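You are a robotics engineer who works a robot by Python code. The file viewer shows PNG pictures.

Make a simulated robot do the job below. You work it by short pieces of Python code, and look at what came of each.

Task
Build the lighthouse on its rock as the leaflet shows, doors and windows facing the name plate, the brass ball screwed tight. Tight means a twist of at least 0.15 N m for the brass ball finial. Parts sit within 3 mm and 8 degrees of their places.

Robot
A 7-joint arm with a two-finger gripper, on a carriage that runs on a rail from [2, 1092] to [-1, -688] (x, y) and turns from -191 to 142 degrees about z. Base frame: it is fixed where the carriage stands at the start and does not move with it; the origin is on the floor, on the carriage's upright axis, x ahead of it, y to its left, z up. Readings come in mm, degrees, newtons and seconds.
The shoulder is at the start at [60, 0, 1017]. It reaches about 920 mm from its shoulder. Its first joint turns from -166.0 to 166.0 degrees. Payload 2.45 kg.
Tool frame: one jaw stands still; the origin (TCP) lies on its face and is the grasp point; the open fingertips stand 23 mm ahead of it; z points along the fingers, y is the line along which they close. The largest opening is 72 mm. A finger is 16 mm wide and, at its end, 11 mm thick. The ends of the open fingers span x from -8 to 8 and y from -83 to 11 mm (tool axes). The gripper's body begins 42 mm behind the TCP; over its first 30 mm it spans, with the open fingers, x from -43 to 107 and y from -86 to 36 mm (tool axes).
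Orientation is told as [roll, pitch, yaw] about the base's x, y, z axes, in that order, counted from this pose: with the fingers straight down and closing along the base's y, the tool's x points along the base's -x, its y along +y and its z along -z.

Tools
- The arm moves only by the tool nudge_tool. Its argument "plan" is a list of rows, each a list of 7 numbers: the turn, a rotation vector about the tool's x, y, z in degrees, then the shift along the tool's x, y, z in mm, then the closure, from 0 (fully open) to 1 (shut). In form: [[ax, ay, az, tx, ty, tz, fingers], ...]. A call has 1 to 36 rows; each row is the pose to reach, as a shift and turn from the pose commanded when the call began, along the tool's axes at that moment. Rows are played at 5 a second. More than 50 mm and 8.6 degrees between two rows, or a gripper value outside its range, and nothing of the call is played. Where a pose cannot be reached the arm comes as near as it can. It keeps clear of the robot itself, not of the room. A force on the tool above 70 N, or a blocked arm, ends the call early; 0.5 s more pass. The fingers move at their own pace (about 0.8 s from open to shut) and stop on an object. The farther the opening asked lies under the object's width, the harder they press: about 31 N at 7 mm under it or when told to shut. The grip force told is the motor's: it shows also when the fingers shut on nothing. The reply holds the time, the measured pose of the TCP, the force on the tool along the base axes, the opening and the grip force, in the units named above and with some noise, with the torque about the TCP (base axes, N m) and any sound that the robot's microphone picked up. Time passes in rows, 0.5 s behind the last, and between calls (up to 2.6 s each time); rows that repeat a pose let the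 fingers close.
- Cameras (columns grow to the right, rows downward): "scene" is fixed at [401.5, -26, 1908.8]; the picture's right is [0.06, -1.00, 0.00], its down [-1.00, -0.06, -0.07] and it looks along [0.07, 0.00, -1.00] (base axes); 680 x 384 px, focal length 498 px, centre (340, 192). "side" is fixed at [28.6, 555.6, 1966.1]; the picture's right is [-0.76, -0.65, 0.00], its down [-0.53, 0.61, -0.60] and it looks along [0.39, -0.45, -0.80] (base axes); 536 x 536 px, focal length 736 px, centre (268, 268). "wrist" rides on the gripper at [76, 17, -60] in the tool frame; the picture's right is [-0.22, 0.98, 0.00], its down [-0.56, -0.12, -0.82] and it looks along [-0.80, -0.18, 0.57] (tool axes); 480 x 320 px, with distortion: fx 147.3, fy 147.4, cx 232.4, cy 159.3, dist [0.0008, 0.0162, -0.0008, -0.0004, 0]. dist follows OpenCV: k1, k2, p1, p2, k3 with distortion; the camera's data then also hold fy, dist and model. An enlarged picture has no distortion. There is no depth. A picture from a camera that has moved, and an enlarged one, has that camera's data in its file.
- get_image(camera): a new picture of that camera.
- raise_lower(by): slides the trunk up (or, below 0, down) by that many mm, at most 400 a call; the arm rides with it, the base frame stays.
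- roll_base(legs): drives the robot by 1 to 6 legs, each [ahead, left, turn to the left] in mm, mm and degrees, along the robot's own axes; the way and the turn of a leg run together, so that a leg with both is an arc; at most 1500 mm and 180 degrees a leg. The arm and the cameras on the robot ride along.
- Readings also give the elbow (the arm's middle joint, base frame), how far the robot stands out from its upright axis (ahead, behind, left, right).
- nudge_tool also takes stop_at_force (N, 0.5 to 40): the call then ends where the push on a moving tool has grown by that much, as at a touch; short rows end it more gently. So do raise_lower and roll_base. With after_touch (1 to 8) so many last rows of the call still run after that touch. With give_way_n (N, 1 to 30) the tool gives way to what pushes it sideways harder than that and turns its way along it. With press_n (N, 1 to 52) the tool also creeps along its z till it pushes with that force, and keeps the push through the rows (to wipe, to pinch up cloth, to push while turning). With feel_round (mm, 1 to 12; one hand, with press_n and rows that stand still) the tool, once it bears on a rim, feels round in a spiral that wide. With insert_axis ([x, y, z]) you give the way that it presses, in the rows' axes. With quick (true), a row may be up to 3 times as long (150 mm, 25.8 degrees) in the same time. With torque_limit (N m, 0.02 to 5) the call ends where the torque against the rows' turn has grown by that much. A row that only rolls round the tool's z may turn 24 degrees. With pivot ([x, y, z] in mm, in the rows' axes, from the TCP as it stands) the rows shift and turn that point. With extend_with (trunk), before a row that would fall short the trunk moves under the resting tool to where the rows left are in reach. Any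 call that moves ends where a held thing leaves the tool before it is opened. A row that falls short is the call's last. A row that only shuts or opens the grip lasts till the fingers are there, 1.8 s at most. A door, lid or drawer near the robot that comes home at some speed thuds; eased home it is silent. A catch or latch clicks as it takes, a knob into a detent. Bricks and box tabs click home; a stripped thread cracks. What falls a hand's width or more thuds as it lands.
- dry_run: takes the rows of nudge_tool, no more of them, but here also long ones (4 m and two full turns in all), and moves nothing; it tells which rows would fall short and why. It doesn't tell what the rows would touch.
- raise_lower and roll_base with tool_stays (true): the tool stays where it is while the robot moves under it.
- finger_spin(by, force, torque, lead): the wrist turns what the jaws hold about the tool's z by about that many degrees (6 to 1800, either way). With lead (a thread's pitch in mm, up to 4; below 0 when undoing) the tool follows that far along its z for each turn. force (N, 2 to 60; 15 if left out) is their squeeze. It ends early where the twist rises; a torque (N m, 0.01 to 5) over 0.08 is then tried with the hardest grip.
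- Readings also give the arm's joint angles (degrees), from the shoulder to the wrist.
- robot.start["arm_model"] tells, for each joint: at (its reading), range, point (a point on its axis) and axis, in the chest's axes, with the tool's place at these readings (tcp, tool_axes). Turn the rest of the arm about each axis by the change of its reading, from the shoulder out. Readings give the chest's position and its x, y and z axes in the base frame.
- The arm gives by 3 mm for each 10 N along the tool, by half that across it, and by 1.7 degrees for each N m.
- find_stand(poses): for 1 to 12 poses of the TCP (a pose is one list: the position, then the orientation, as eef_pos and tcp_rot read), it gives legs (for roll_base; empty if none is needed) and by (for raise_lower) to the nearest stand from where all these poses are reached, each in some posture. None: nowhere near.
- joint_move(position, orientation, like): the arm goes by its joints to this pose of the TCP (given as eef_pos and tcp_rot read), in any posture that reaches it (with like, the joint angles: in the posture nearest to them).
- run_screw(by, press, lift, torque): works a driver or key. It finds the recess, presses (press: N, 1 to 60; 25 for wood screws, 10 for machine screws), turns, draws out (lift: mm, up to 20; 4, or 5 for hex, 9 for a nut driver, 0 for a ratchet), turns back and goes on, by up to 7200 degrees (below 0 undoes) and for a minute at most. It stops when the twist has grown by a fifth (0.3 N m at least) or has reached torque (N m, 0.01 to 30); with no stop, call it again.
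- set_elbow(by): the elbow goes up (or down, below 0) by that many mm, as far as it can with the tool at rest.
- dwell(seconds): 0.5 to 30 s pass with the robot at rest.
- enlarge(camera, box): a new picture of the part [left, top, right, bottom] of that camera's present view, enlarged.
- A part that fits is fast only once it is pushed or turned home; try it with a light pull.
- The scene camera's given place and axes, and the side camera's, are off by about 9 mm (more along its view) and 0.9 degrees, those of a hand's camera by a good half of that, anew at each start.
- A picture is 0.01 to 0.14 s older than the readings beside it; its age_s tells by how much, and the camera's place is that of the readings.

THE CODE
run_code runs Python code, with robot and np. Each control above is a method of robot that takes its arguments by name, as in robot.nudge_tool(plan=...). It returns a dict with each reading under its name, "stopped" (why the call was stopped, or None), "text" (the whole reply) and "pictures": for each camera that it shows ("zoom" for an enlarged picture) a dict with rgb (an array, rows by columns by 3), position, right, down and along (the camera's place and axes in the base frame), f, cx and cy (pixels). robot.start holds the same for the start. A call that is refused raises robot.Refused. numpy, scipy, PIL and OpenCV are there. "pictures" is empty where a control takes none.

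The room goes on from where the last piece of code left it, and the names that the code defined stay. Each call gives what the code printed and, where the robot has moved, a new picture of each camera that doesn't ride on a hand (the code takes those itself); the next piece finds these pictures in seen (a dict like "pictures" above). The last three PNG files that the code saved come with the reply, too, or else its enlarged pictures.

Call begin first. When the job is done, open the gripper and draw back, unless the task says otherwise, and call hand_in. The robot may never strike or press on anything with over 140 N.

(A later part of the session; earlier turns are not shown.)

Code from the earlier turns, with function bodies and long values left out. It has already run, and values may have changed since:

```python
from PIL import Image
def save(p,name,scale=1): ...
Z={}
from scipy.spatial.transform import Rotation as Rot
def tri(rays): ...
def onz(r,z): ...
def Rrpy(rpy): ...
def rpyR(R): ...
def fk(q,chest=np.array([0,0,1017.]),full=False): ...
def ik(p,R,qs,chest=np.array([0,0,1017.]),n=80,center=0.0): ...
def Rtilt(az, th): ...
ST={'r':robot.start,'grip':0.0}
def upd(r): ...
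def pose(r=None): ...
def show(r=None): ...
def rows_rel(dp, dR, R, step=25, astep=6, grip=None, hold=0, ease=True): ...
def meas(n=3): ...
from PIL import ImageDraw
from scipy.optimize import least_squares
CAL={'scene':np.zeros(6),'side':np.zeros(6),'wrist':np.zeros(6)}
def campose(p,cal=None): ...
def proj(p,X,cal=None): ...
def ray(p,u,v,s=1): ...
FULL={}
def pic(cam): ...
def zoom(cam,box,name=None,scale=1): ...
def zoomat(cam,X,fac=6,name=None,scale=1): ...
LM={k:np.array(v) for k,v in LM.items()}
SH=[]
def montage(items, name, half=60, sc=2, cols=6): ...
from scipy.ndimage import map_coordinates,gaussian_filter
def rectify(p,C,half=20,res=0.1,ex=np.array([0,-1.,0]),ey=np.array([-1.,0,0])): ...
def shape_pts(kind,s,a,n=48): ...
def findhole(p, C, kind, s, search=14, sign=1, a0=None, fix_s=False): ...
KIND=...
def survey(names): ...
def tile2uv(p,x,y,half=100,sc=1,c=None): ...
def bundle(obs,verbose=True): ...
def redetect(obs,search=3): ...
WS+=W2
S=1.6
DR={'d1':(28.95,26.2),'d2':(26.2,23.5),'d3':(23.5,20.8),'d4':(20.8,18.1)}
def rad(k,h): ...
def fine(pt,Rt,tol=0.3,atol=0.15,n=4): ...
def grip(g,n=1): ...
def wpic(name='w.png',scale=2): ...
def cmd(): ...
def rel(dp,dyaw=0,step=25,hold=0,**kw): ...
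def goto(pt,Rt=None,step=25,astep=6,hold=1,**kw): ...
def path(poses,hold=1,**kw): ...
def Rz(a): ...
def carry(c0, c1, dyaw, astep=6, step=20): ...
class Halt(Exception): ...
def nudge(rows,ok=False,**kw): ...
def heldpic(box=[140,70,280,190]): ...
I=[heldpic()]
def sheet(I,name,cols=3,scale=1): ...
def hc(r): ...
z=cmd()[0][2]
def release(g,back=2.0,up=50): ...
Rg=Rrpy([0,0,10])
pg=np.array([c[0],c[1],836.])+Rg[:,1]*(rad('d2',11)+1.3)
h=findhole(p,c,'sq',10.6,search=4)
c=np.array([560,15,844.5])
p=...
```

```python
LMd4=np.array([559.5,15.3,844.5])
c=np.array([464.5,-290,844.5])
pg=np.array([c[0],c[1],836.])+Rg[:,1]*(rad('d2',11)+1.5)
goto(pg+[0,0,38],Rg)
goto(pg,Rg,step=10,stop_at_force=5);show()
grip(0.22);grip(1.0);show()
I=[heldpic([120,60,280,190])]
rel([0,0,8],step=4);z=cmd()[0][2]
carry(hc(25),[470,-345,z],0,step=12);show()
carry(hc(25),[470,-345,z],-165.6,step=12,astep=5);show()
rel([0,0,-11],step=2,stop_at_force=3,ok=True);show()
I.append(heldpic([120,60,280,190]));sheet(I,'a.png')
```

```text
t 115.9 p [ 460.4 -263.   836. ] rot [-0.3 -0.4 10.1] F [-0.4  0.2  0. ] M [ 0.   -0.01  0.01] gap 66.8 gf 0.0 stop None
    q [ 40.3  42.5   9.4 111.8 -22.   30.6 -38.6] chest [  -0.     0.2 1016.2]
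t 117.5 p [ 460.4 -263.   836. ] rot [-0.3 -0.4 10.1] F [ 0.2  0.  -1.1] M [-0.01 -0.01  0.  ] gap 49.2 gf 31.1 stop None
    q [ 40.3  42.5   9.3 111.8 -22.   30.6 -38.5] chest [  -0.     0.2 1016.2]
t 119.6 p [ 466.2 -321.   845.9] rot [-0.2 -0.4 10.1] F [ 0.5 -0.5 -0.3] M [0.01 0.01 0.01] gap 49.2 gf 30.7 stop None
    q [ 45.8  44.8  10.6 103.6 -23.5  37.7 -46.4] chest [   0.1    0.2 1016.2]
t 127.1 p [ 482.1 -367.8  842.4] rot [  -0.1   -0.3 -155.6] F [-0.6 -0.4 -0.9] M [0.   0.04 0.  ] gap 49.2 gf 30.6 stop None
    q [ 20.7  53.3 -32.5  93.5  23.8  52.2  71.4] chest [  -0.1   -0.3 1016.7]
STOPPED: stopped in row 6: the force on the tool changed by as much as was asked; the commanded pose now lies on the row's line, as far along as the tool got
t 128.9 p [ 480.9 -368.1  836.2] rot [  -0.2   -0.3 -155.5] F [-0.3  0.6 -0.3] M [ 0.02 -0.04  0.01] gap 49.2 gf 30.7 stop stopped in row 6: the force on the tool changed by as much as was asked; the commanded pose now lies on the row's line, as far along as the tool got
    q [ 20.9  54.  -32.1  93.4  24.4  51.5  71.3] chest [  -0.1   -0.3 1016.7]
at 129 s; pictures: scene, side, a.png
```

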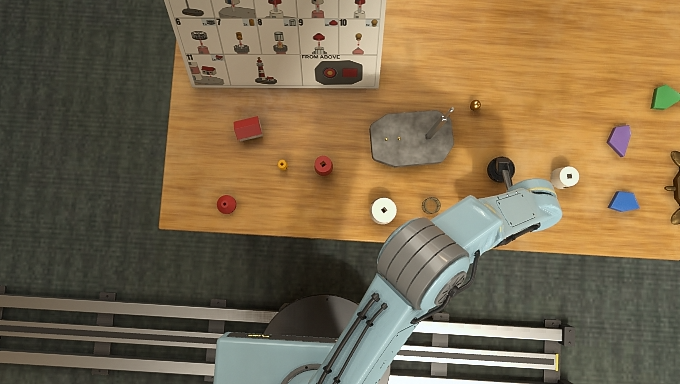

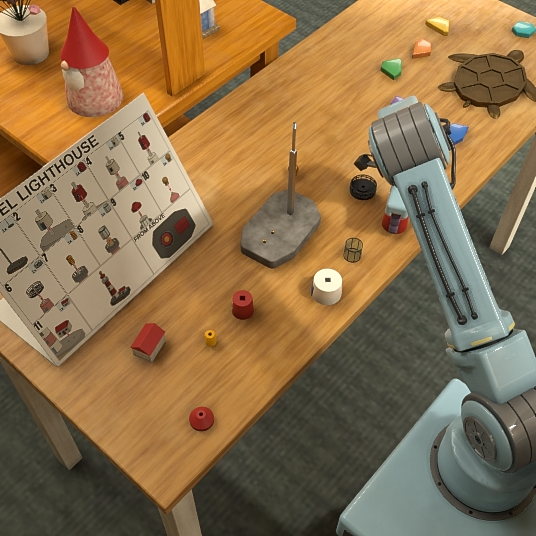

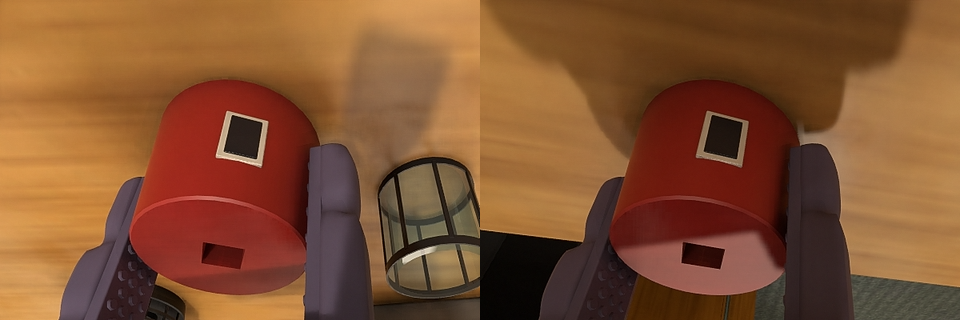

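```python
release(0.1,up=40)
pic('wrist');c=np.array([470,-345,844.5]);p=zoomat('wrist',c,3);print(findhole(p,c,'sq',10.6,search=4))
rel([0,0,30])
c=np.array([563.,-512,844.5]);Rg=Rrpy([0,0,-165])
pg=np.array([c[0],c[1],836.])+Rg[:,1]*(rad('d3',11)+1.5)
goto(pg+[0,0,70],Rg);grip(0.18)
goto(pg+[0,0,38],Rg);show()
wpic('a.png');p=zoomat('wrist',c,3);h=findhole(p,c,'sq',10.6,search=4);print(h, 'tool', Rg.T@(h[0]-pose()[0]))
```

```text
(array([ 471.82, -343.98,  844.5 ]), np.float64(10.394472970444493), np.float64(84.99146915337539), np.float64(0.999972403849586))
far from command by [-5.29  6.97 -0.3 ]
>> out of reach, approached as far as the arm can: row 10 (row 10: the arm is stretched; short by 8.0 mm and 0.0 degrees)
far from command by [-2.94  3.08 -0.65]
far from command by [-2.79  5.47 -1.6 ]
t 136.4 p [ 566.5 -530.   872.4] rot [  -0.2    0.1 -164.7] F [ 0.8 -0.1 -0.3] M [ 0.01 -0.02  0.02] gap 59.2 gf 0.1 stop None
    q [ 43.7  82.8 -32.2  11.2  -1.6 106.3  81.4] chest [  -0.1    0.2 1016.4]
(array([ 565.08, -511.75,  844.5 ]), np.float64(10.631326020482968), np.float64(8.110412900571315), np.float64(0.9994191206058956)) tool [  3.35 -18.    27.9 ]
at 136 s; pictures: scene, side, a.png
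```

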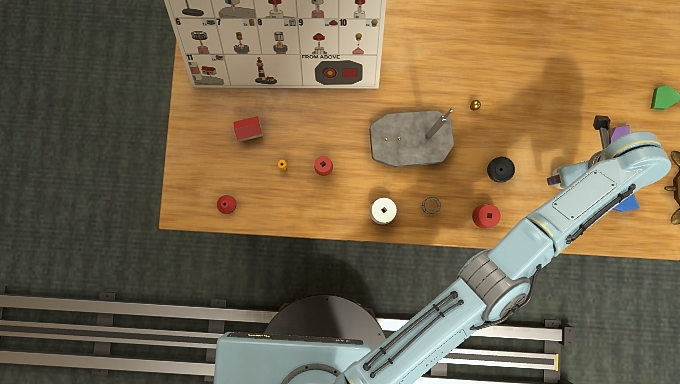

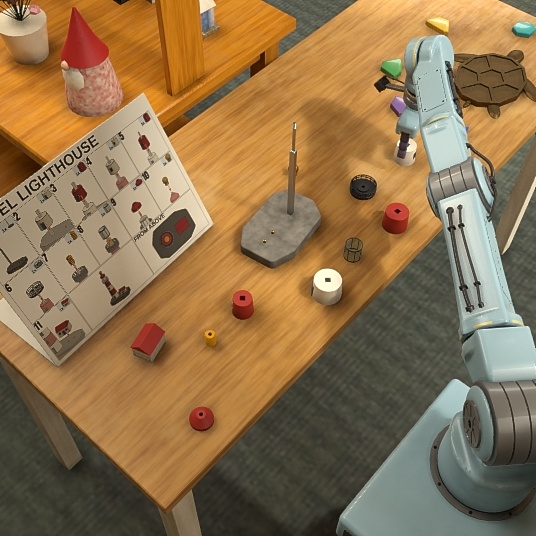

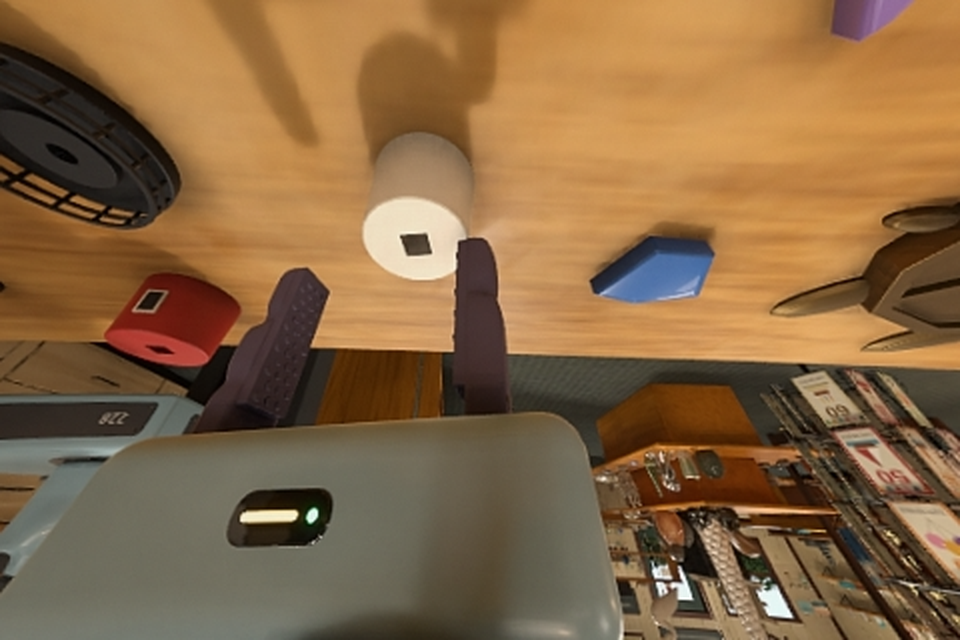

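```python
def sync(): ST['cmd']=pose()
rel([-25,25,40]);sync();show()
goto([540,-470,915],Rrpy([0,0,15]));sync();show()
Rg=Rrpy([0,0,15])
pg=np.array([c[0],c[1],836.])+Rg[:,1]*(rad('d3',11)+1.5)
goto(pg+[0,0,38],Rg);show()
wpic('a.png');p=zoomat('wrist',c,3);h=findhole(p,c,'sq',10.6,search=4);print(h, 'tool', Rg.T@(h[0]-pose()[0]))
```

```text
t 138.0 p [ 542.3 -506.5  913.6] rot [  -0.1    0.1 -164.7] F [0.6 0.2 0.8] M [ 0.01  0.02 -0.02] gap 59.2 gf 0.1 stop None
    q [ 35.7  66.2 -32.7  45.6   5.   88.7  79.4] chest [  -0.1    0.3 1016.3]
t 144.9 p [ 540.6 -472.5  914.3] rot [-0.3  0.5 14.5] F [ 0.5 -0.1  0.7] M [ 0.02  0.   -0.02] gap 59.2 gf 0.1 stop None
    q [ 46.9  57.7   5.9  57.9 -27.4  76.2 -77.2] chest [  -0.1    0.3 1016.3]
t 145.8 p [ 556.5 -487.4  874.5] rot [ 0.2 -0.2 15. ] F [0.2 0.7 0.3] M [ 0.01 -0.02 -0.01] gap 59.2 gf 0.1 stop None
    q [ 46.8  65.    6.   49.4 -27.7  77.8 -79. ] chest [  -0.3    0.4 1016.3]
(array([ 564.29, -512.61,  844.5 ]), np.float64(10.655986446619584), np.float64(8.093738437328568), np.float64(0.9895639797458936)) tool [ -1.   -26.37  30.  ]
at 146 s; pictures: scene, side, a.png
```

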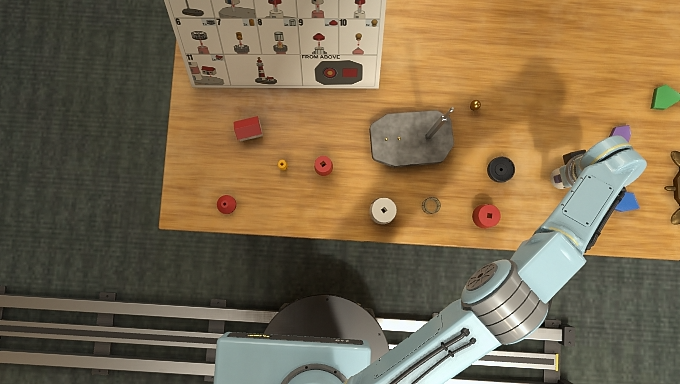

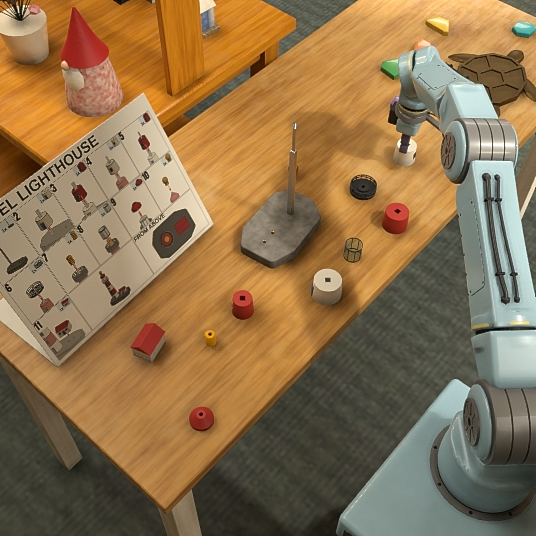

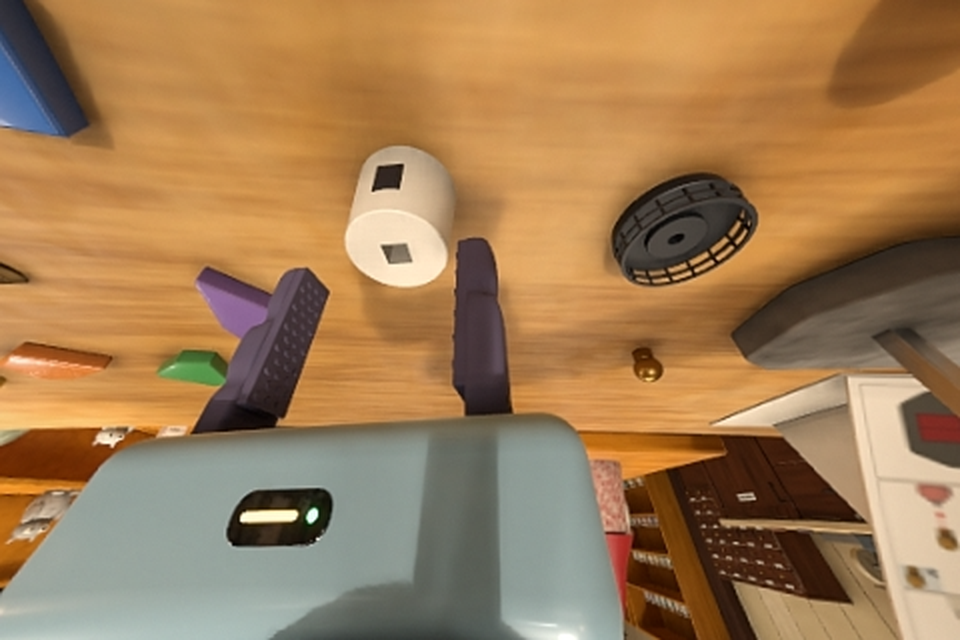

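```python
c=np.array([563.6,-512.4,844.5])
pg=np.array([c[0],c[1],836.])+Rg[:,1]*(rad('d3',11)+1.3)
goto(pg+[0,0,38],Rg)
goto(pg,Rg,step=10,stop_at_force=5);show()
grip(0.3);grip(1.0);show()
I=[heldpic([120,60,280,190])]
rel([0,0,8],step=4);z=cmd()[0][2]
carry(hc(22),[505,-460,z],0,step=12);show()
carry(hc(22),[505,-460,z],-198,step=12,astep=5);show()
rel([0,0,-11],step=2,stop_at_force=3,ok=True);show()
I.append(heldpic([120,60,280,190]));sheet(I,'a.png')
release(0.2,up=40)
pic('wrist');c=np.array([505,-460,844.5]);p=zoomat('wrist',c,3);print(findhole(p,c,'sq',10.6,search=4))
rel([0,0,60]);show()
```

```text
t 148.6 p [ 556.9 -487.5  836.4] rot [ 0.2 -0.2 15. ] F [0.1 0.7 0.1] M [0.01 0.01 0.  ] gap 59.2 gf 0.1 stop None
    q [ 46.8  68.2   6.1  49.1 -26.8  74.2 -77.5] chest [  -0.1    0.3 1016.3]
t 150.1 p [ 556.9 -487.7  836.5] rot [ 0.1 -0.3 15. ] F [ 0.7 -0.8 -0.5] M [ 0.   -0.03  0.02] gap 43.4 gf 30.3 stop None
    q [ 46.8  68.2   6.1  49.1 -26.8  74.1 -77.5] chest [  -0.1    0.3 1016.3]
t 153.2 p [ 499.4 -438.3  845.3] rot [ 0.1 -0.3 15. ] F [-0.3  0.9  0.1] M [ 0.02 -0.01 -0.02] gap 43.4 gf 30.0 stop None
    q [ 48.9  55.4   7.1  77.2 -22.3  55.7 -69.7] chest [  -0.     0.2 1016.2]
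t 162.1 p [ 502.7 -483.   844.6] rot [  0.3  -0.4 177.4] F [-0.1 -0.2 -0.2] M [ 0.01  0.03 -0.02] gap 43.4 gf 30.5 stop None
    q [ 28.6  66.6 -41.1  66.1  22.6  72.7  91. ] chest [   0.1   -0.2 1019. ]
STOPPED: stopped in row 7: the force on the tool changed by as much as was asked; the commanded pose now lies on the row's line, as far along as the tool got
t 164.0 p [ 503.1 -482.4  836.9] rot [  0.3  -0.4 177.5] F [0.1 0.1 0.3] M [-0.02  0.01 -0.01] gap 43.4 gf 30.6 stop stopped in row 7: the force on the tool changed by as much as was asked; the commanded pose now lies on the row's line, as far along as the tool got
    q [ 28.7  67.2 -40.8  66.2  23.1  71.9  91. ] chest [   0.1   -0.2 1019. ]
(array([ 507.06, -459.76,  844.5 ]), np.float64(10.442959780495073), np.float64(81.18872839660567), np.float64(0.9994937841253723))
t 168.1 p [ 504.6 -483.4  936.1] rot [  0.3  -0.4 177.5] F [ 0.  -0.2  0.3] M [-0.01 -0.02  0.03] gap 57.8 gf 0.1 stop None
    q [ 28.6  60.  -43.3  62.9  14.6  83.5  89.6] chest [   0.1   -0.1 1019. ]
at 168 s; pictures: scene, side, a.png
```

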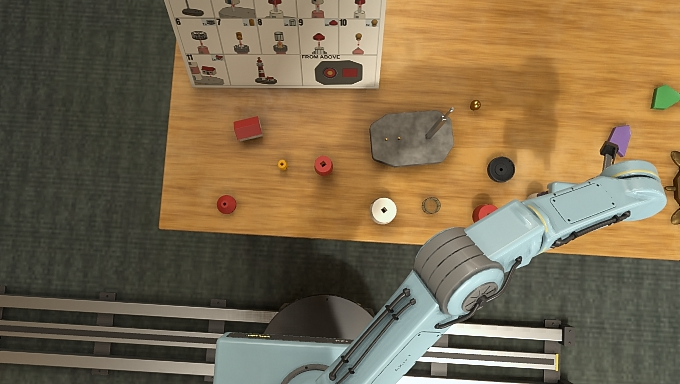

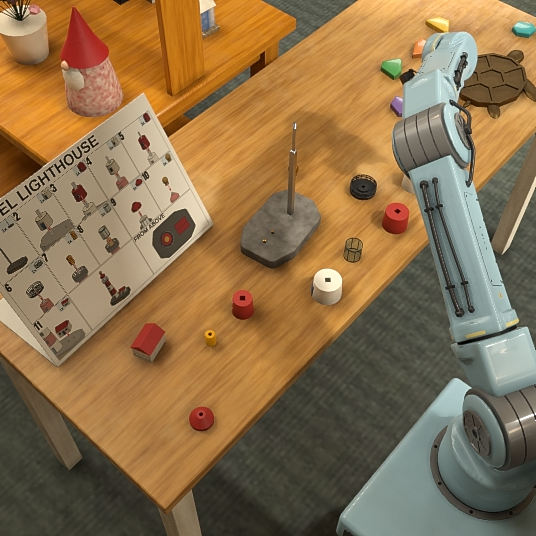

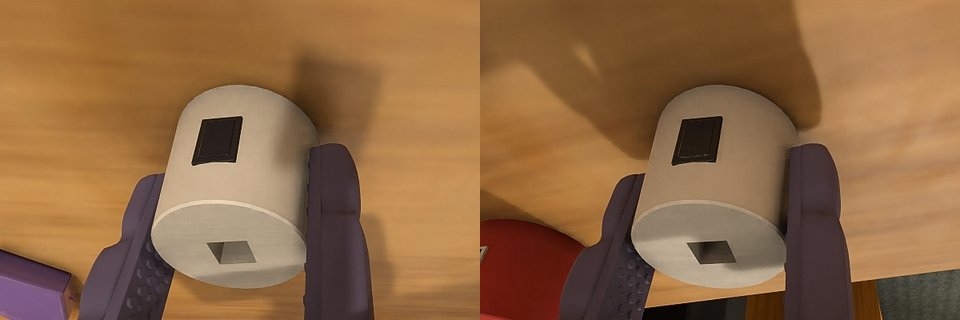

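```python
def dry(poses):
    pc,Rc=cmd();rows=[list(map(float,np.r_[np.degrees(Rot.from_matrix(Rc.T@R).as_rotvec()),Rc.T@(p-pc),ST['grip']])) for p,R in poses]
    r=robot.dry_run(plan=rows);print(r['text']);return r
A=np.array
goto([470,-400,1150]);show()
dry([(A([560,-330,1170.]),Rtilt(6.6,58)),(A([780,-230,1170.]),Rtilt(6.6,58)),(A([625,-237,1120.]),Rtilt(6.6,58)),(A([625,-237,850.]),Rtilt(6.6,58))])
goto([560,-330,1170],Rtilt(6.6,58));show()
```

```text
t 171.0 p [ 468.8 -401.9 1151.3] rot [  0.3  -0.4 177.5] F [-0.2 -0.6  0.6] M [ 0.02  0.03 -0.01] gap 57.8 gf 0.1 stop None
    q [ 19.4  38.5 -48.8  67.   -4.8 103.7  86.7] chest [   0.2   -0.3 1019. ]
every row is in reach
t 173.8 p [ 558.7 -330.7 1170.9] rot [  -0.7   58.3 -174.3] F [-0.7 -1.2  0.2] M [-0.04 -0.04  0.02] gap 57.8 gf 0.0 stop None
    q [ 21.8  24.4 -32.5  95.8  64.2  66.   60.4] chest [   0.2   -0.2 1019. ]
at 174 s; pictures: scene, side
```

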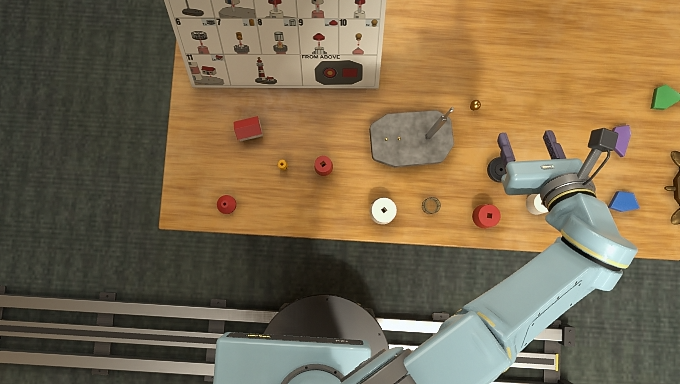

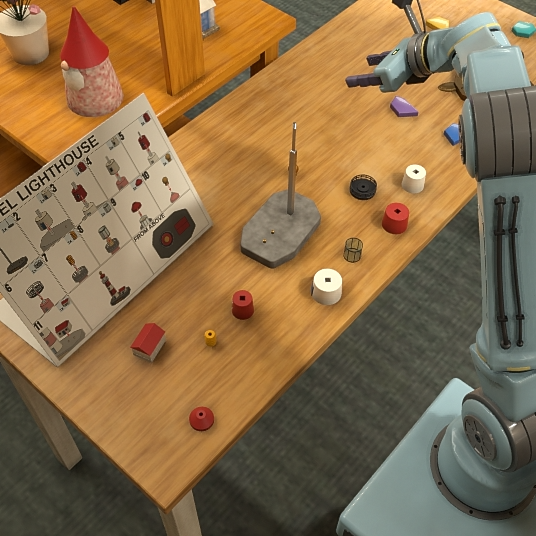

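```python
LM['d4b']=LMd4;LM['d2b']=A([470.5,-345,844.5]);LM['d3b']=A([505.5,-460,844.5])
for k in['d4b','d2b','d3b']:KIND[k]=('sq',10.6)
pic('scene');pic('side');S2=[]
for cam in['scene','side']:
    for k in['d4b','d2b','d3b']:
        p=zoomat(cam,LM[k]);p['lm']=k;S2.append(p)
W3=survey(['d1','d2b','d3b','gal','tip'])
goto([800,-270,1150],Rtilt(6.6,58));show()
W3+=survey(['d1','d2b','gal','tip','peg1','peg2'])
wpic('a.png');zoomat('wrist',[680,-170,815],4,'b.png',2)
goto([620,-255,1120],Rtilt(6.6,58));show()
W3+=survey(['d1','d2b','gal','tip','peg1','peg2'])
redetect(S2+W3,4)
montage([(p,proj(p,LM[p['lm']]),p['cam']+' '+p['lm'],[proj(p,LM[p['lm']])]) for p in W3],'c.png',half=100,sc=1)
```

```text
t 177.2 p [ 799.6 -270.2 1151. ] rot [  -0.2   57.9 -173.8] F [ 1.7  0.1 -0.6] M [-0.04  0.01  0.  ] gap 57.8 gf 0.0 stop None
    q [ 12.8  51.1 -34.1  51.5  63.5  57.7  95.8] chest [   0.1   -0.2 1019. ]
t 180.1 p [ 620.8 -255.9 1119.8] rot [  -0.1   58.1 -173.7] F [ 0.3 -0.7 -0.6] M [ 0.   -0.02 -0.02] gap 57.8 gf 0.0 stop None
    q [ 12.6  27.1 -29.2 100.8  78.4  52.5  58.4] chest [   0.1   -0.2 1018.9]
d1 [ 1.01 -1.2   0.  ] 10.4 43.1 1.0 True
d2b [-0.95 -0.    0.  ] 10.39 85.3 1.0 True
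d3b [-1.85  0.64  0.  ] 10.46 81.0 1.0 True
gal [ 1.11 -1.38  0.  ] 6.85 2.4 1.0 True
d1 [0.38 4.12 0.  ] 10.36 15.0 0.01 False
d2b [ 1.47 -3.57  0.  ] 10.19 15.5 0.02 False
gal [ 3.67 -4.54  0.  ] 6.43 4.3 0.12 False
d1 [ 1.06 -0.1   0.  ] 10.33 8.7 0.01 False
d2b [-1.07  0.49  0.  ] 9.85 86.1 0.28 False
gal [-0.12 -0.63  0.  ] 6.97 0.8 1.0 True
at 181 s; pictures: scene, side, a.png, b.png, c.png
```

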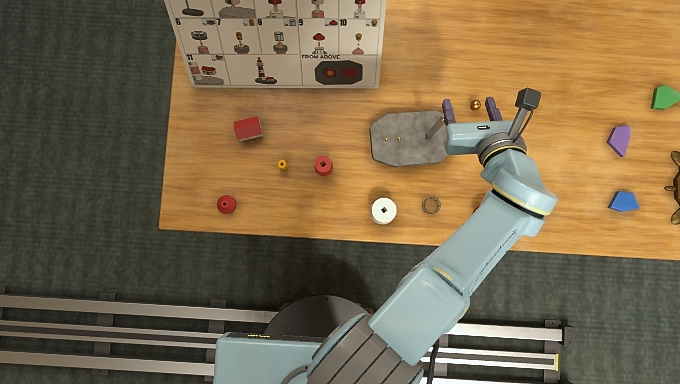

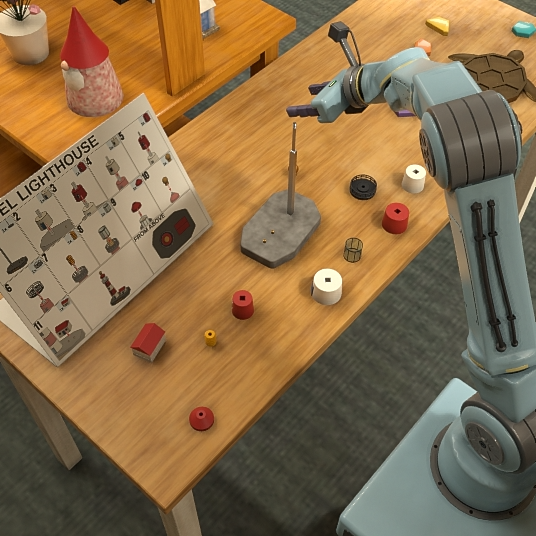

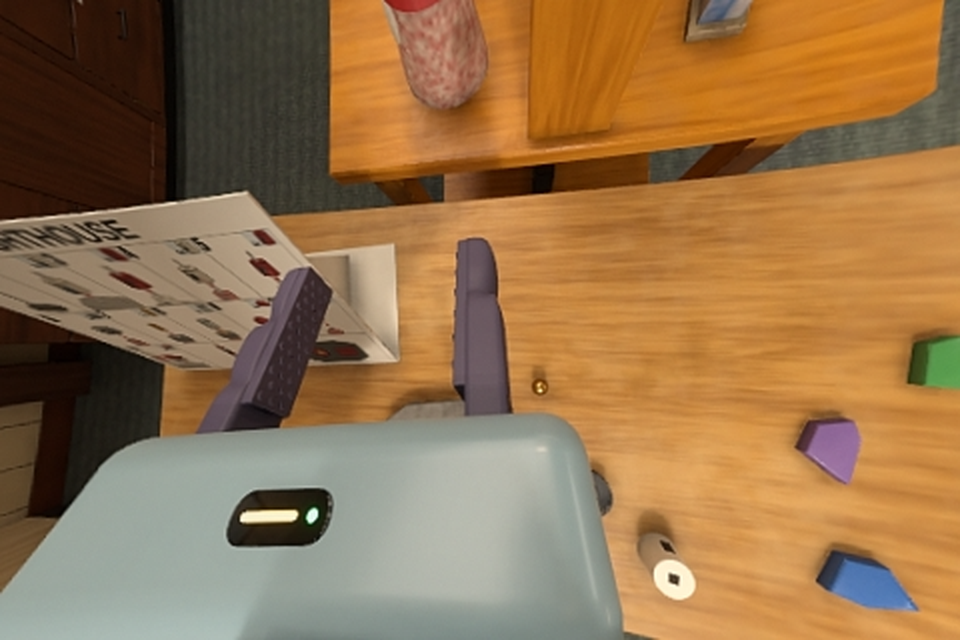

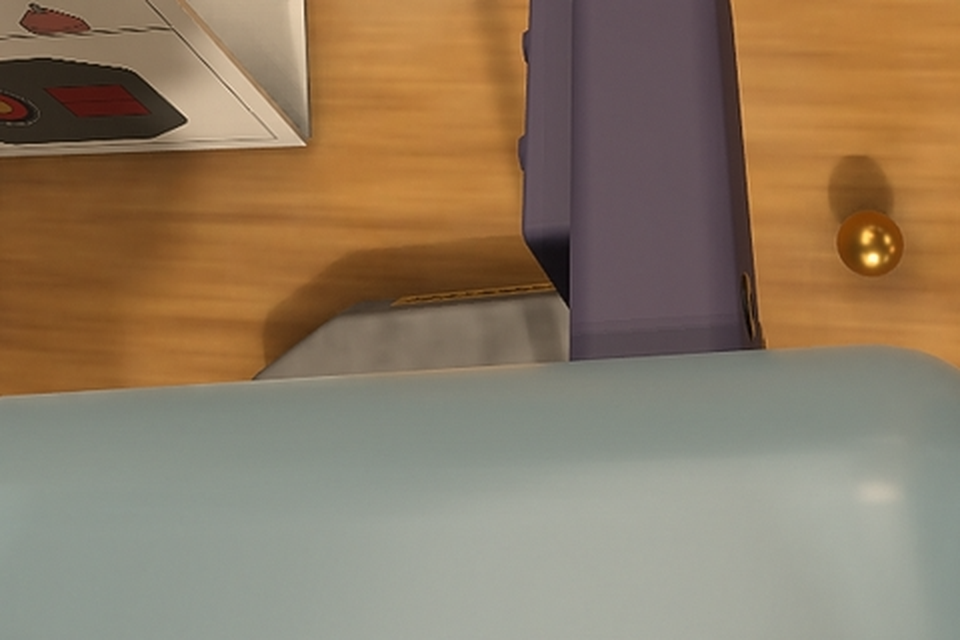

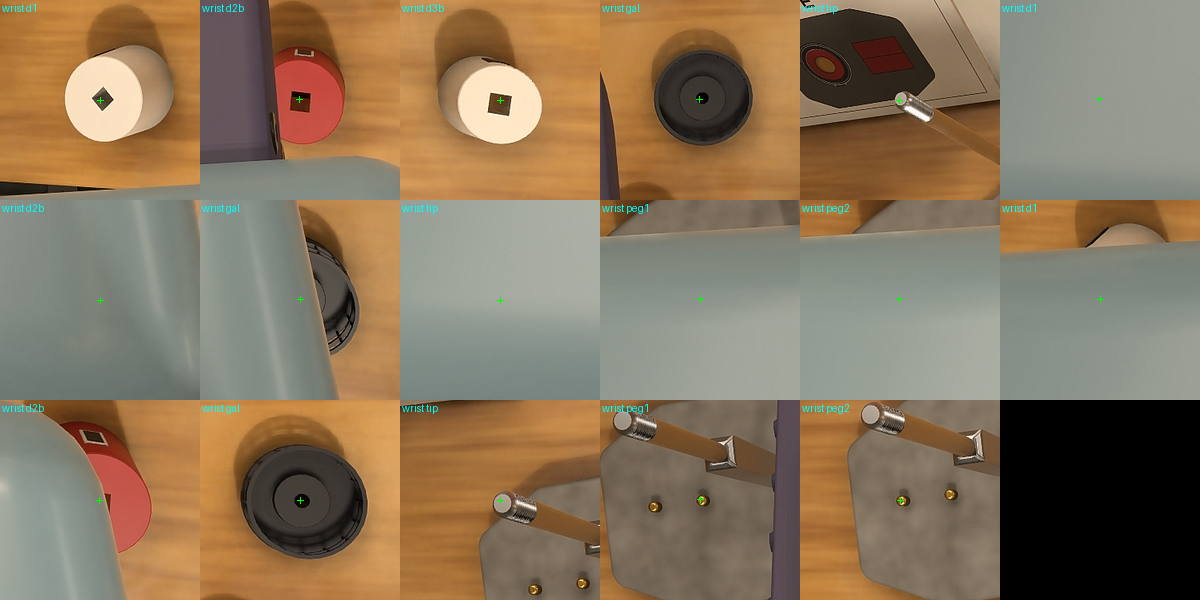

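```python
for i,xy in {4:(101,99),14:(101.5,103),15:(103,100.5),16:(103,101)}.items(): W3[i]['uv']=tile2uv(W3[i],*xy)
WS+=W3;SH+=S2
def bundle(obs,verbose=True):
    obs=[p for p in obs if 'uv' in p];names=sorted({p['lm'] for p in obs});cams=['scene','side','wrist']
    keys=sorted({tuple(p['tool'][0]) for p in obs if p['cam']=='wrist'});nl=len(names)
    x0=np.r_[np.concatenate([CAL[c] for c in cams]),np.concatenate([LM[k] for k in names]),np.zeros(3*len(keys))]
    def res(x):
        cal={c:x[6*i:6*i+6] for i,c in enumerate(cams)};L={k:x[18+3*i:21+3*i] for i,k in enumerate(names)};off=x[18+3*nl:].reshape(-1,3)
        r=[]
        for p in obs:
            X=L[p['lm']]-(off[keys.index(tuple(p['tool'][0]))] if p['cam']=='wrist' else 0)
            d=np.linalg.norm(X-p['position'])
            r.append((proj(p,X,cal)-p['uv'])*d/p['f']/0.3*(0.3/(0.1+0.001*d) if p['cam']=='wrist' else 2))
        r.append(cal['scene']/[.6,.6,.6,6,6,12]);r.append(cal['side']/[.6,.6,.6,6,6,12]);r.append(cal['wrist']/[.4,.4,.4,3,3,5])
        zs=A([L[k][2] for k in names if k[0]=='d']);r.append((zs-zs.mean())/0.1);r.append(off.ravel()/0.8)
        return np.concatenate(r)
    s=least_squares(res,x0,loss='soft_l1',f_scale=2);x=s.x
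    for i,c in enumerate(cams):CAL[c]=x[6*i:6*i+6]
    for i,k in enumerate(names):LM[k]=x[18+3*i:21+3*i]
    if verbose:
        print(CAL);print(np.c_[A(keys),x[18+3*nl:].reshape(-1,3)])
        for k in names:print(k,LM[k],[ (p['cam'][:2],round(float(np.linalg.norm(s.fun[2*i:2*i+2])),1)) for i,p in enumerate(obs) if p['lm']==k])
bundle(SH+WS)
print('sqtop',tri([ray(Z['s1'],658,216,S),ray(Z['d3'],178,124)]))
print('postbase corner',tri([ray(Z['s1'],510,383,S),ray(Z['d3'],173,281)]))
print('housebottom',tri([ray(Z['s4'],386,170,S),ray(Z['d1'],226,340,S)]))
p=FULL['wrist'];o,R=campose(p);pt,Rt=p['tool'];print('cam in tool',Rt.T@(o-pt),Rt.T@R)
```

```text
{'scene': array([ 1.09,  0.01,  0.17,  4.34, -3.42,  7.85]), 'side': array([-0.35,  0.22, -0.59, -6.89, -2.54,  9.58]), 'wrist': array([ 0.14, -0.36, -0.12,  1.76,  1.97, -1.43])}
[[ 380.6  -401.3  1050.9    -0.02   -0.24    0.61]
 [ 398.7  -249.2  1050.1     0.4     0.13    0.31]
 [ 431.3   152.1   982.      0.49    0.12   -0.26]
 [ 440.9    19.4  1049.4    -0.51   -0.03    0.46]
 [ 449.8   259.1   958.7     0.31    0.     -0.54]
 [ 469.9    59.8   961.4    -0.63   -0.23   -0.82]
 [ 558.7  -330.7  1170.9    -0.44    0.34   -0.09]
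 [ 620.9  -255.9  1119.8     0.17   -0.05    0.32]]
d1 [ 467.85 -120.48  844.07] [('sc', 0.2), ('si', 0.3), ('wr', 0.1), ('wr', 0.5), ('wr', 0.6), ('wr', 0.5)]
d2 [ 462.95 -289.31  844.04] [('sc', 0.4), ('si', 0.3), ('wr', 0.3), ('wr', 0.3), ('wr', 0.4)]
d2b [ 468.36 -344.33  844.05] [('sc', 0.2), ('si', 0.3), ('wr', 0.1)]
d3 [ 562.17 -512.2   844.03] [('sc', 0.4), ('si', 0.4), ('wr', 0.6), ('wr', 0.3)]
d3b [ 502.49 -458.85  844.03] [('si', 0.2), ('wr', 0.6)]
d4 [529.03 220.   844.05] [('sc', 0.2), ('si', 0.2), ('wr', 0.2), ('wr', 0.2), ('wr', 0.4)]
d4b [559.39  14.75 844.03] [('sc', 0.4), ('si', 0.4)]
gal [ 572.82 -375.5   814.92] [('sc', 0.2), ('si', 0.2), ('wr', 0.2), ('wr', 0.5), ('wr', 0.7)]
lamp [556.18 104.32 831.97] [('sc', 0.4), ('si', 0.3), ('wr', 0.6), ('wr', 0.5), ('wr', 0.3)]
peg1 [ 626.17 -146.93  833.77] [('sc', 1.2), ('si', 1.2), ('wr', 1.1), ('wr', 1.1)]
peg2 [ 623.02 -119.26  833.6 ] [('sc', 0.4), ('si', 0.4), ('wr', 0.8), ('wr', 1.2)]
roof [463.18 223.33 824.08] [('sc', 0.1), ('si', 0.1), ('wr', 0.4), ('wr', 0.2), ('wr', 0.4)]
tip [ 633.85 -209.02 1071.27] [('sc', 0.3), ('si', 0.3), ('wr', 0.3), ('wr', 0.7)]
sqtop (array([ 634.69, -210.01, 1000.78]), [0.2, 0.2])
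postbase corner (array([ 628.  , -204.81,  829.08]), [0.22, 0.22])
housebottom (array([606.9 , 203.22, 801.08]), [0.2, 0.2])
cam in tool [ 75.57  18.36 -61.24] [[-0.22 -0.56 -0.8 ]
 [ 0.98 -0.12 -0.18]
 [ 0.01 -0.82  0.57]]
at 181 s; pictures: none, as the robot has not moved
```

```python
TH=58;Z0=12
def tpose(G,az,r,th=None,z0=None):
    R=Rtilt(az,TH if th is None else th);return A(G,float)-R[:,2]*(Z0 if z0 is None else z0)+R[:,1]*r,R
def hole3d(p,C,kind='sq',s=10.58,search=4):
    c,sm,a,sc=findhole(p,A(C,float),kind,s,search=search)
    o,_=campose(p);return o+(c-o)*s/sm,c,sm,a,sc
def look(C,kind='sq',s=10.58,search=4,fac=3,name=None):
    pic('wrist');p=zoomat('wrist',C,fac,name,2);X,c,sm,a,sc=hole3d(p,C,kind,s,search);pt,R=p['tool']
    print('wrist: 3d',X,'on plane',c,'size %.2f ang %.2f sc %.2f'%(sm,a,sc),'tool',R.T@(X-pt),'cmd-meas',cmd()[0]-pt);return X,c,a,p
ZT=802
goto([560,-255,1130])
c=LM['d1'];az=43.1
p,R=tpose([c[0],c[1],ZT+23],az,rad('d1',12)+1.3)
dry([(p+[0,0,250],R),(p,R),(p+[0,0,300],R),tpose([633.9,-209,1110],6.6,27.5),tpose([633.9,-209,850],6.6,27.5)])
goto(p+[0,0,250],R);show();grip(0)
goto(p+[0,0,100],R);show()
goto(p+[0,0,45],R);show()
look(c,name='b.png');wpic('a.png');
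```

```text
every row is in reach
t 184.2 p [ 480.8 -149.3 1081.5] rot [   0.5   57.9 -136.3] F [-0.4 -0.3  0.1] M [-0.01 -0.04  0.02] gap 57.8 gf 0.1 stop None
    q [ 22.2  18.2 -20.7 121.4  52.4  80.5  22.8] chest [  -0.    -0.2 1018.9]
t 187.2 p [ 481.1 -148.7  930.9] rot [  -0.2   58.2 -136.9] F [0.6 0.8 0.6] M [ 0.03  0.   -0.02] gap 71.7 gf 0.1 stop None
    q [ 26.8  37.2 -16.1 127.1  66.9  79.1  -2.8] chest [   0.1   -0.2 1018.9]
t 188.5 p [ 480.7 -150.   876.1] rot [  -0.2   58.3 -136.9] F [-0.7 -0.5  0.3] M [ 0.02  0.01 -0.03] gap 71.7 gf 0.0 stop None
    q [ 27.3  45.2 -15.5 126.5  71.   80.6 -11.1] chest [   0.1   -0.3 1018.9]
wrist: 3d [ 466.78 -120.63  845.19] on plane [ 466.63 -120.19  844.07] size 10.67 ang 42.80 sc 0.99 tool [-21.1  -30.87  24.77] cmd-meas [-0.11  0.74  0.18]
at 189 s; pictures: scene, side, b.png, a.png
```

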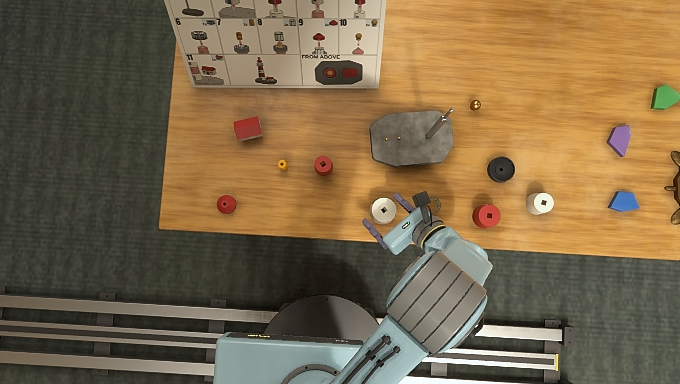

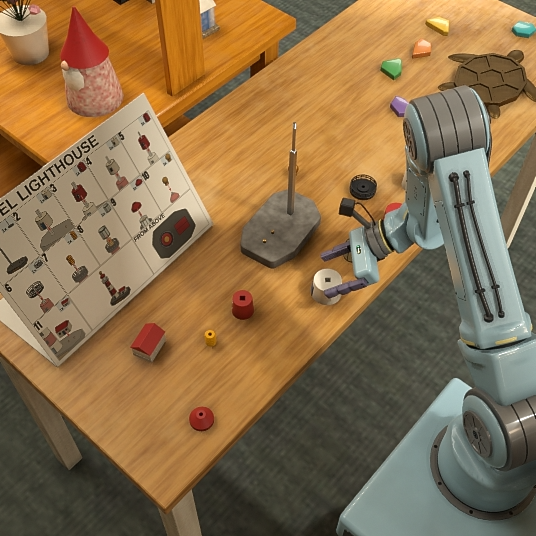

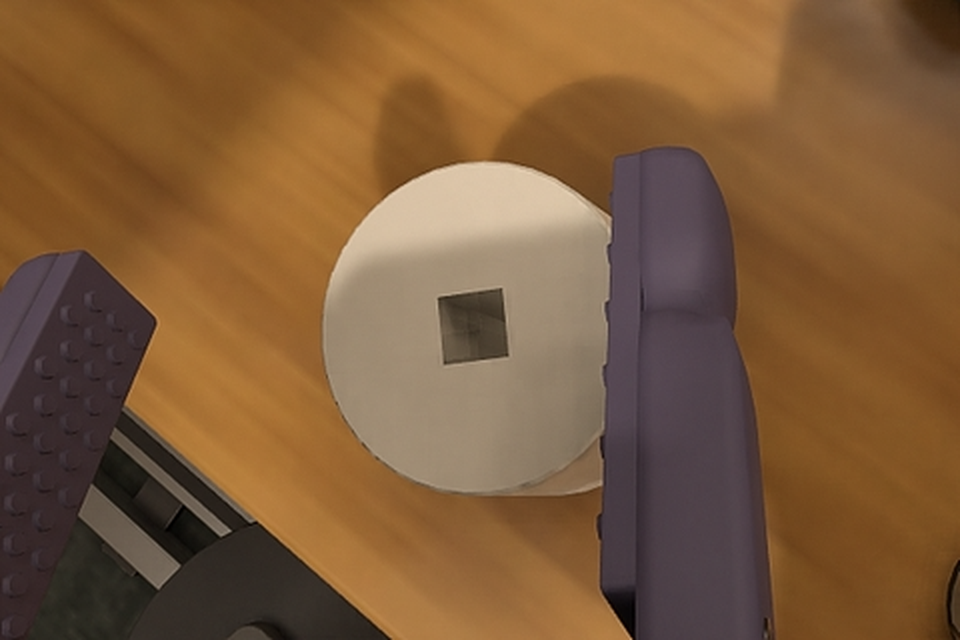

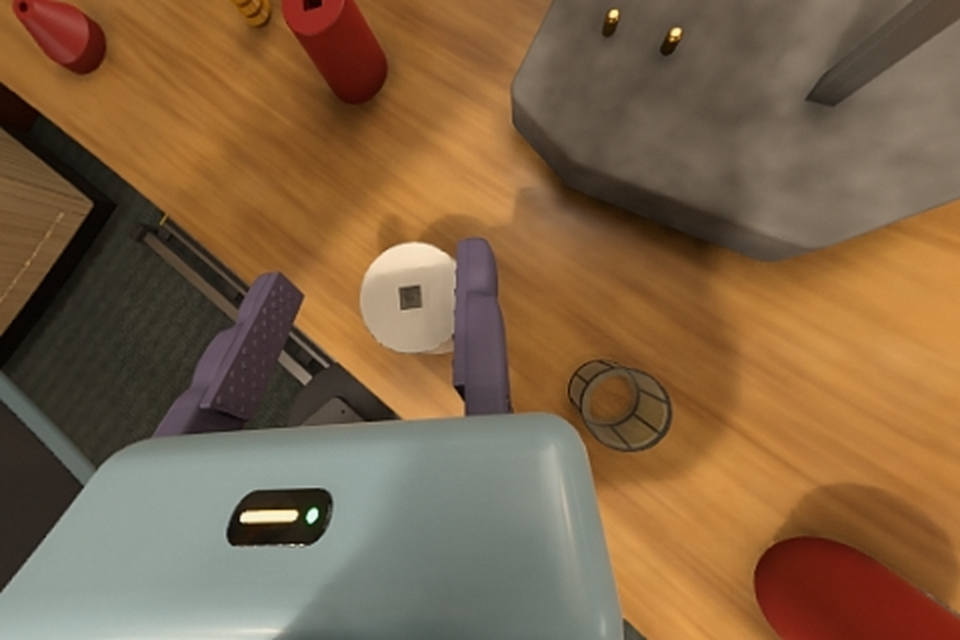

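```python
c=A([467.2,-120.2,844.])
p,R=tpose([c[0],c[1],ZT+24],az,rad('d1',12)+1.0)
goto(p+[0,0,35],R);goto(p,R,step=8,stop_at_force=4);show()
look(c)
Rpick=pose()[1]
grip(0.14);grip(1.0);show()
X,_,a,pp=look(c)
rel([0,0,10],step=4,hold=1);show()
X,_,a,pp=look(c+[0,0,10],name='a.png')
```

```text
t 191.2 p [ 479.9 -149.7  831.3] rot [   0.4   58.  -136.4] F [-0.2 -0.9  0.9] M [0.   0.03 0.  ] gap 71.7 gf 0.0 stop None
    q [ 28.1  51.5 -14.  125.4  74.6  80.6 -17.1] chest [   0.1   -0.2 1018.9]
wrist: 3d [ 468.9  -121.49  844.97] on plane [ 468.71 -120.92  844.  ] size 10.70 ang 42.72 sc 1.00 tool [ 17.68 -28.03   2.3 ] cmd-meas [-0.14  0.88  0.74]
t 192.8 p [ 479.8 -149.6  831.2] rot [   0.3   58.  -136.5] F [-0.3  0.5 -0.1] M [0.04 0.02 0.03] gap 54.0 gf 30.5 stop None
    q [ 28.1  51.5 -14.  125.4  74.6  80.6 -17.1] chest [   0.1   -0.2 1018.9]
wrist: 3d [ 469.47 -122.23  844.98] on plane [ 469.29 -121.67  844.  ] size 10.70 ang 42.53 sc 1.00 tool [ 17.7  -26.97   2.18] cmd-meas [-0.04  0.78  0.84]
t 194.3 p [ 479.3 -148.3  841.5] rot [   0.4   58.  -136.4] F [-0.5  1.  -0.1] M [-0.05 -0.01  0.01] gap 54.0 gf 30.7 stop None
    q [ 27.9  50.  -14.3 125.9  74.   80.5 -16. ] chest [   0.2   -0.2 1018.9]
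wrist: 3d [ 467.6  -122.05  853.49] on plane [ 467.69 -122.34  854.  ] size 10.52 ang 42.59 sc 1.00 tool [ 15.27 -27.09   1.62] cmd-meas [ 0.32 -0.37  0.38]
at 194 s; pictures: scene, side, a.png
```

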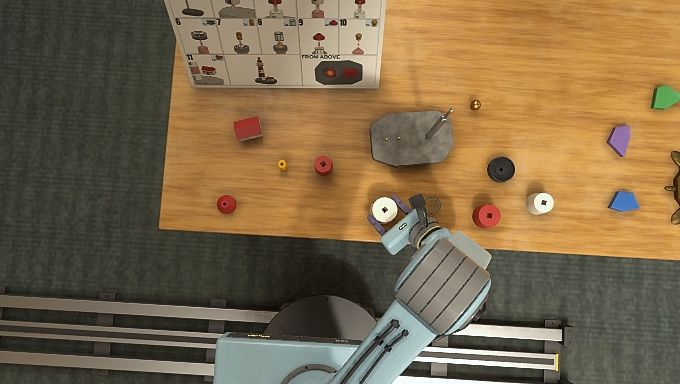

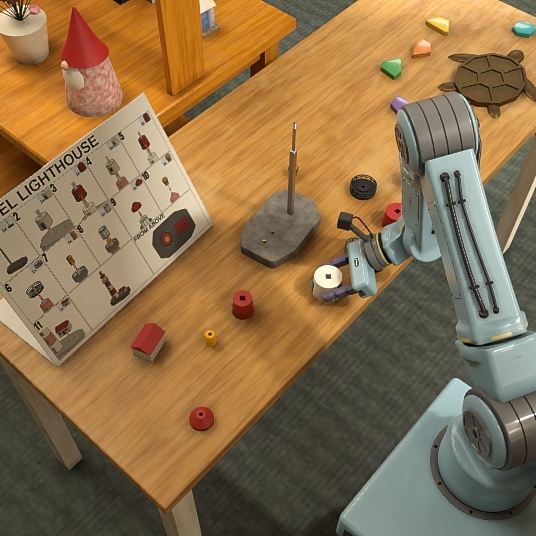

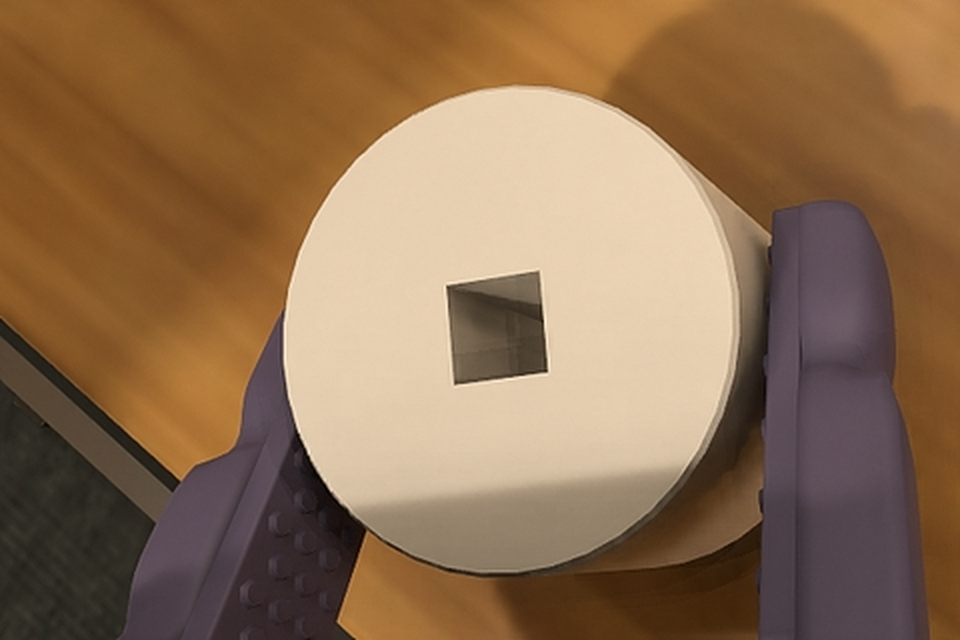

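```python
def circ(r,z,n=90,a0=0,a1=360):
    t=np.radians(a0+(a1-a0)*(np.arange(n)+.5)/n);return np.c_[r*np.cos(t),r*np.sin(t),np.full(n,z)],np.c_[-np.sin(t),np.cos(t),np.zeros(n)]
def seg(a,b,n=10,m=0.12):
    a=A(a,float);b=A(b,float);s=np.linspace(m,1-m,n)[:,None];return a+(b-a)*s,np.tile((b-a)/np.linalg.norm(b-a),(n,1))
def sqr(s,z,n=10):
    c=[(s/2,s/2,z),(-s/2,s/2,z),(-s/2,-s/2,z),(s/2,-s/2,z)];L=[seg(c[i],c[(i+1)%4],n) for i in range(4)]
    return np.vstack([l[0] for l in L]),np.vstack([l[1] for l in L])
def cone_edges(o,r1,z1,r0,z0,n=14,bottom=True):
    # silhouette lines and the visible lower rim of a cone seen from o (model frame); (r1,z1) top
    k=(r0-r1)/(z1-z0);d=np.hypot(o[0],o[1]);ph=np.arctan2(o[1],o[0]);cs=(r1-k*(o[2]-z1))/d;out=[]
    if abs(cs)<1:
        h=np.arccos(cs)
        for a in(ph-h,ph+h):out.append(seg([r1*np.cos(a),r1*np.sin(a),z1],[r0*np.cos(a),r0*np.sin(a),z0],n))
        if bottom:out.append(circ(r0,z0,40,np.degrees(ph-h),np.degrees(ph+h)))
    elif cs<=-1 and bottom: out.append(circ(r0,z0,60))
    return out
def edgefit(pics,model,X,R,ex=(),iters=(10,6,4,3,2.5,2.5),free=(1,1,1,1,1,1),name=None,minstr=2.0,verbose=True):
    # model(o_in_model_frame, ex) -> list of (points,tangents); pose: X,R
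    X=A(X,float);R=R.copy();ex=A(ex,float);fr=np.r_[A(free,bool),np.ones(len(ex),bool)]
    G=[[ (gaussian_filter(np.sqrt(p['rgb'][...,c].astype(float)+4)*16,0.9,order=(0,1)),gaussian_filter(np.sqrt(p['rgb'][...,c].astype(float)+4)*16,0.9,order=(1,0))) for c in range(3)] for p in pics]
    for w in iters:
        D=[]
        for p,g in zip(pics,G):
            o=R.T@(campose(p)[0]-X);L=model(o,ex);P=np.vstack([l[0] for l in L]);T=np.vstack([l[1] for l in L])
            uv=proj(p,P@R.T+X);t=proj(p,(P+0.1*T)@R.T+X)-uv;t/=np.linalg.norm(t,axis=1)[:,None]+1e-9;nn=np.c_[-t[:,1],t[:,0]]
            s=np.arange(-w,w+.01,0.25);q=uv[:,None]+s[None,:,None]*nn[:,None];co=[q[...,1],q[...,0]]
            m=np.sqrt(sum((map_coordinates(gx,co,order=1)*nn[:,:1]+map_coordinates(gy,co,order=1)*nn[:,1:])**2 for gx,gy in g))
            pk=np.zeros_like(m,bool);pk[:,1:-1]=(m[:,1:-1]>=m[:,:-2])&(m[:,1:-1]>m[:,2:])
            i=(m*pk*np.exp(-0.5*(s/w*1.3)**2)).argmax(1);j=np.arange(len(i));ok=pk[j,i]&(m[j,i]>minstr)
            i=np.clip(i,1,len(s)-2);den=m[j,i-1]-2*m[j,i]+m[j,i+1];sub=np.where(den<0,0.5*(m[j,i-1]-m[j,i+1])/np.minimum(den,-1e-9),0)
            D.append((p,o,uv+(s[i]+0.25*np.clip(sub,-1,1))[:,None]*nn,nn,ok))
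        def full(v): x=np.zeros(len(fr));x[fr]=v;return x
        def res(v):
            x=full(v);Rn=Rot.from_rotvec(np.radians(x[3:6])).as_matrix()@R;out=[]
            for p,o,e,nn,ok in D:
                P=np.vstack([l[0] for l in model(o,ex+x[6:])])
                out.append((((proj(p,P@Rn.T+X+x[:3])-e)*nn).sum(1))[ok])
            return np.r_[np.concatenate(out),v*0.02]
        sol=least_squares(res,np.zeros(fr.sum()),loss='cauchy',f_scale=max(0.5,w/5));x=full(sol.x)
        X=X+x[:3];R=Rot.from_rotvec(np.radians(x[3:6])).as_matrix()@R;ex=ex+x[6:]
    if verbose:print('fit X',X,'axis lean(deg) x,y',np.degrees(R[:2,2]),'yaw %.2f'%np.degrees(np.arctan2(R[1,0],R[0,0])),'ex',ex,'med res %.2f'%np.median(np.abs(sol.fun)),'n',len(sol.fun))
    if name:
        T_=[]
        for p,o,e,nn,ok in D:
            uv=proj(p,np.vstack([l[0] for l in model(o,ex)])@R.T+X);lo=np.floor(uv.min(0)-15).astype(int);hi=np.ceil(uv.max(0)+15).astype(int);sz=max(hi-lo);sc=560/sz
            im=Image.fromarray(p['rgb'].astype(np.uint8)).crop((lo[0],lo[1],lo[0]+sz,lo[1]+sz)).resize((560,560),Image.BICUBIC);d=ImageDraw.Draw(im)
            for u in (uv-lo+0.5)*sc-0.5:d.ellipse([u[0]-1,u[1]-1,u[0]+1,u[1]+1],fill=(0,255,0))
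            T_.append(np.asarray(im))
        Image.fromarray(np.hstack(T_)).save(name)
    return X,R,ex
def drum_model(k):
    rb,rt=DR[k]
    def m(o,ex):
        e=list(ex)+[0,0,0][len(ex):]
        return [sqr(10.58,0),circ(rt+e[0],0)]+cone_edges(o,rt+0.3+e[0]+e[2],-0.7,rb+e[1],-41.5)
    return m
for k in ['d1','d2','d3','d4']:
    ps=[p for p in SH+WS if p['lm']==k and p['cam']!='wrist']
    edgefit(ps,drum_model(k),LM[k],Rz(ps[0]['ang']),ex=[0,0,0],name='a.png' if k=='d1' else None)
pic('side');pic('scene');ps=[zoomat('side',X-[0,0,15]),zoomat('scene',X-[0,0,15])]
edgefit([pp],drum_model('d1'),X,Rz(42.6),ex=[0],name='b.png')
edgefit(ps,drum_model('d1'),X,Rz(42.6),ex=[0],name='c.png');
```

```text
fit X [ 467.82 -120.42  843.73] axis lean(deg) x,y [0.19 0.19] yaw 43.04 ex [-0.01 -0.15 -0.12] med res 0.22 n 401
fit X [ 462.88 -289.41  843.92] axis lean(deg) x,y [-0.07 -0.03] yaw 70.38 ex [-0.23 -0.02 -0.19] med res 0.31 n 404
fit X [ 562.12 -512.2   843.57] axis lean(deg) x,y [-0.16  0.57] yaw 7.33 ex [-0.07 -0.   -0.11] med res 0.30 n 402
fit X [529.07 219.99 844.23] axis lean(deg) x,y [0.25 0.05] yaw 36.84 ex [-0.3   0.03 -0.14] med res 0.29 n 405
fit X [ 467.5  -121.61  852.8 ] axis lean(deg) x,y [0.13 0.03] yaw 42.75 ex [-0.64] med res 0.28 n 186
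fit X [ 468.29 -120.87  854.05] axis lean(deg) x,y [0.31 0.41] yaw 42.44 ex [-0.27] med res 0.38 n 386
at 194 s; pictures: a.png, b.png, c.png
```

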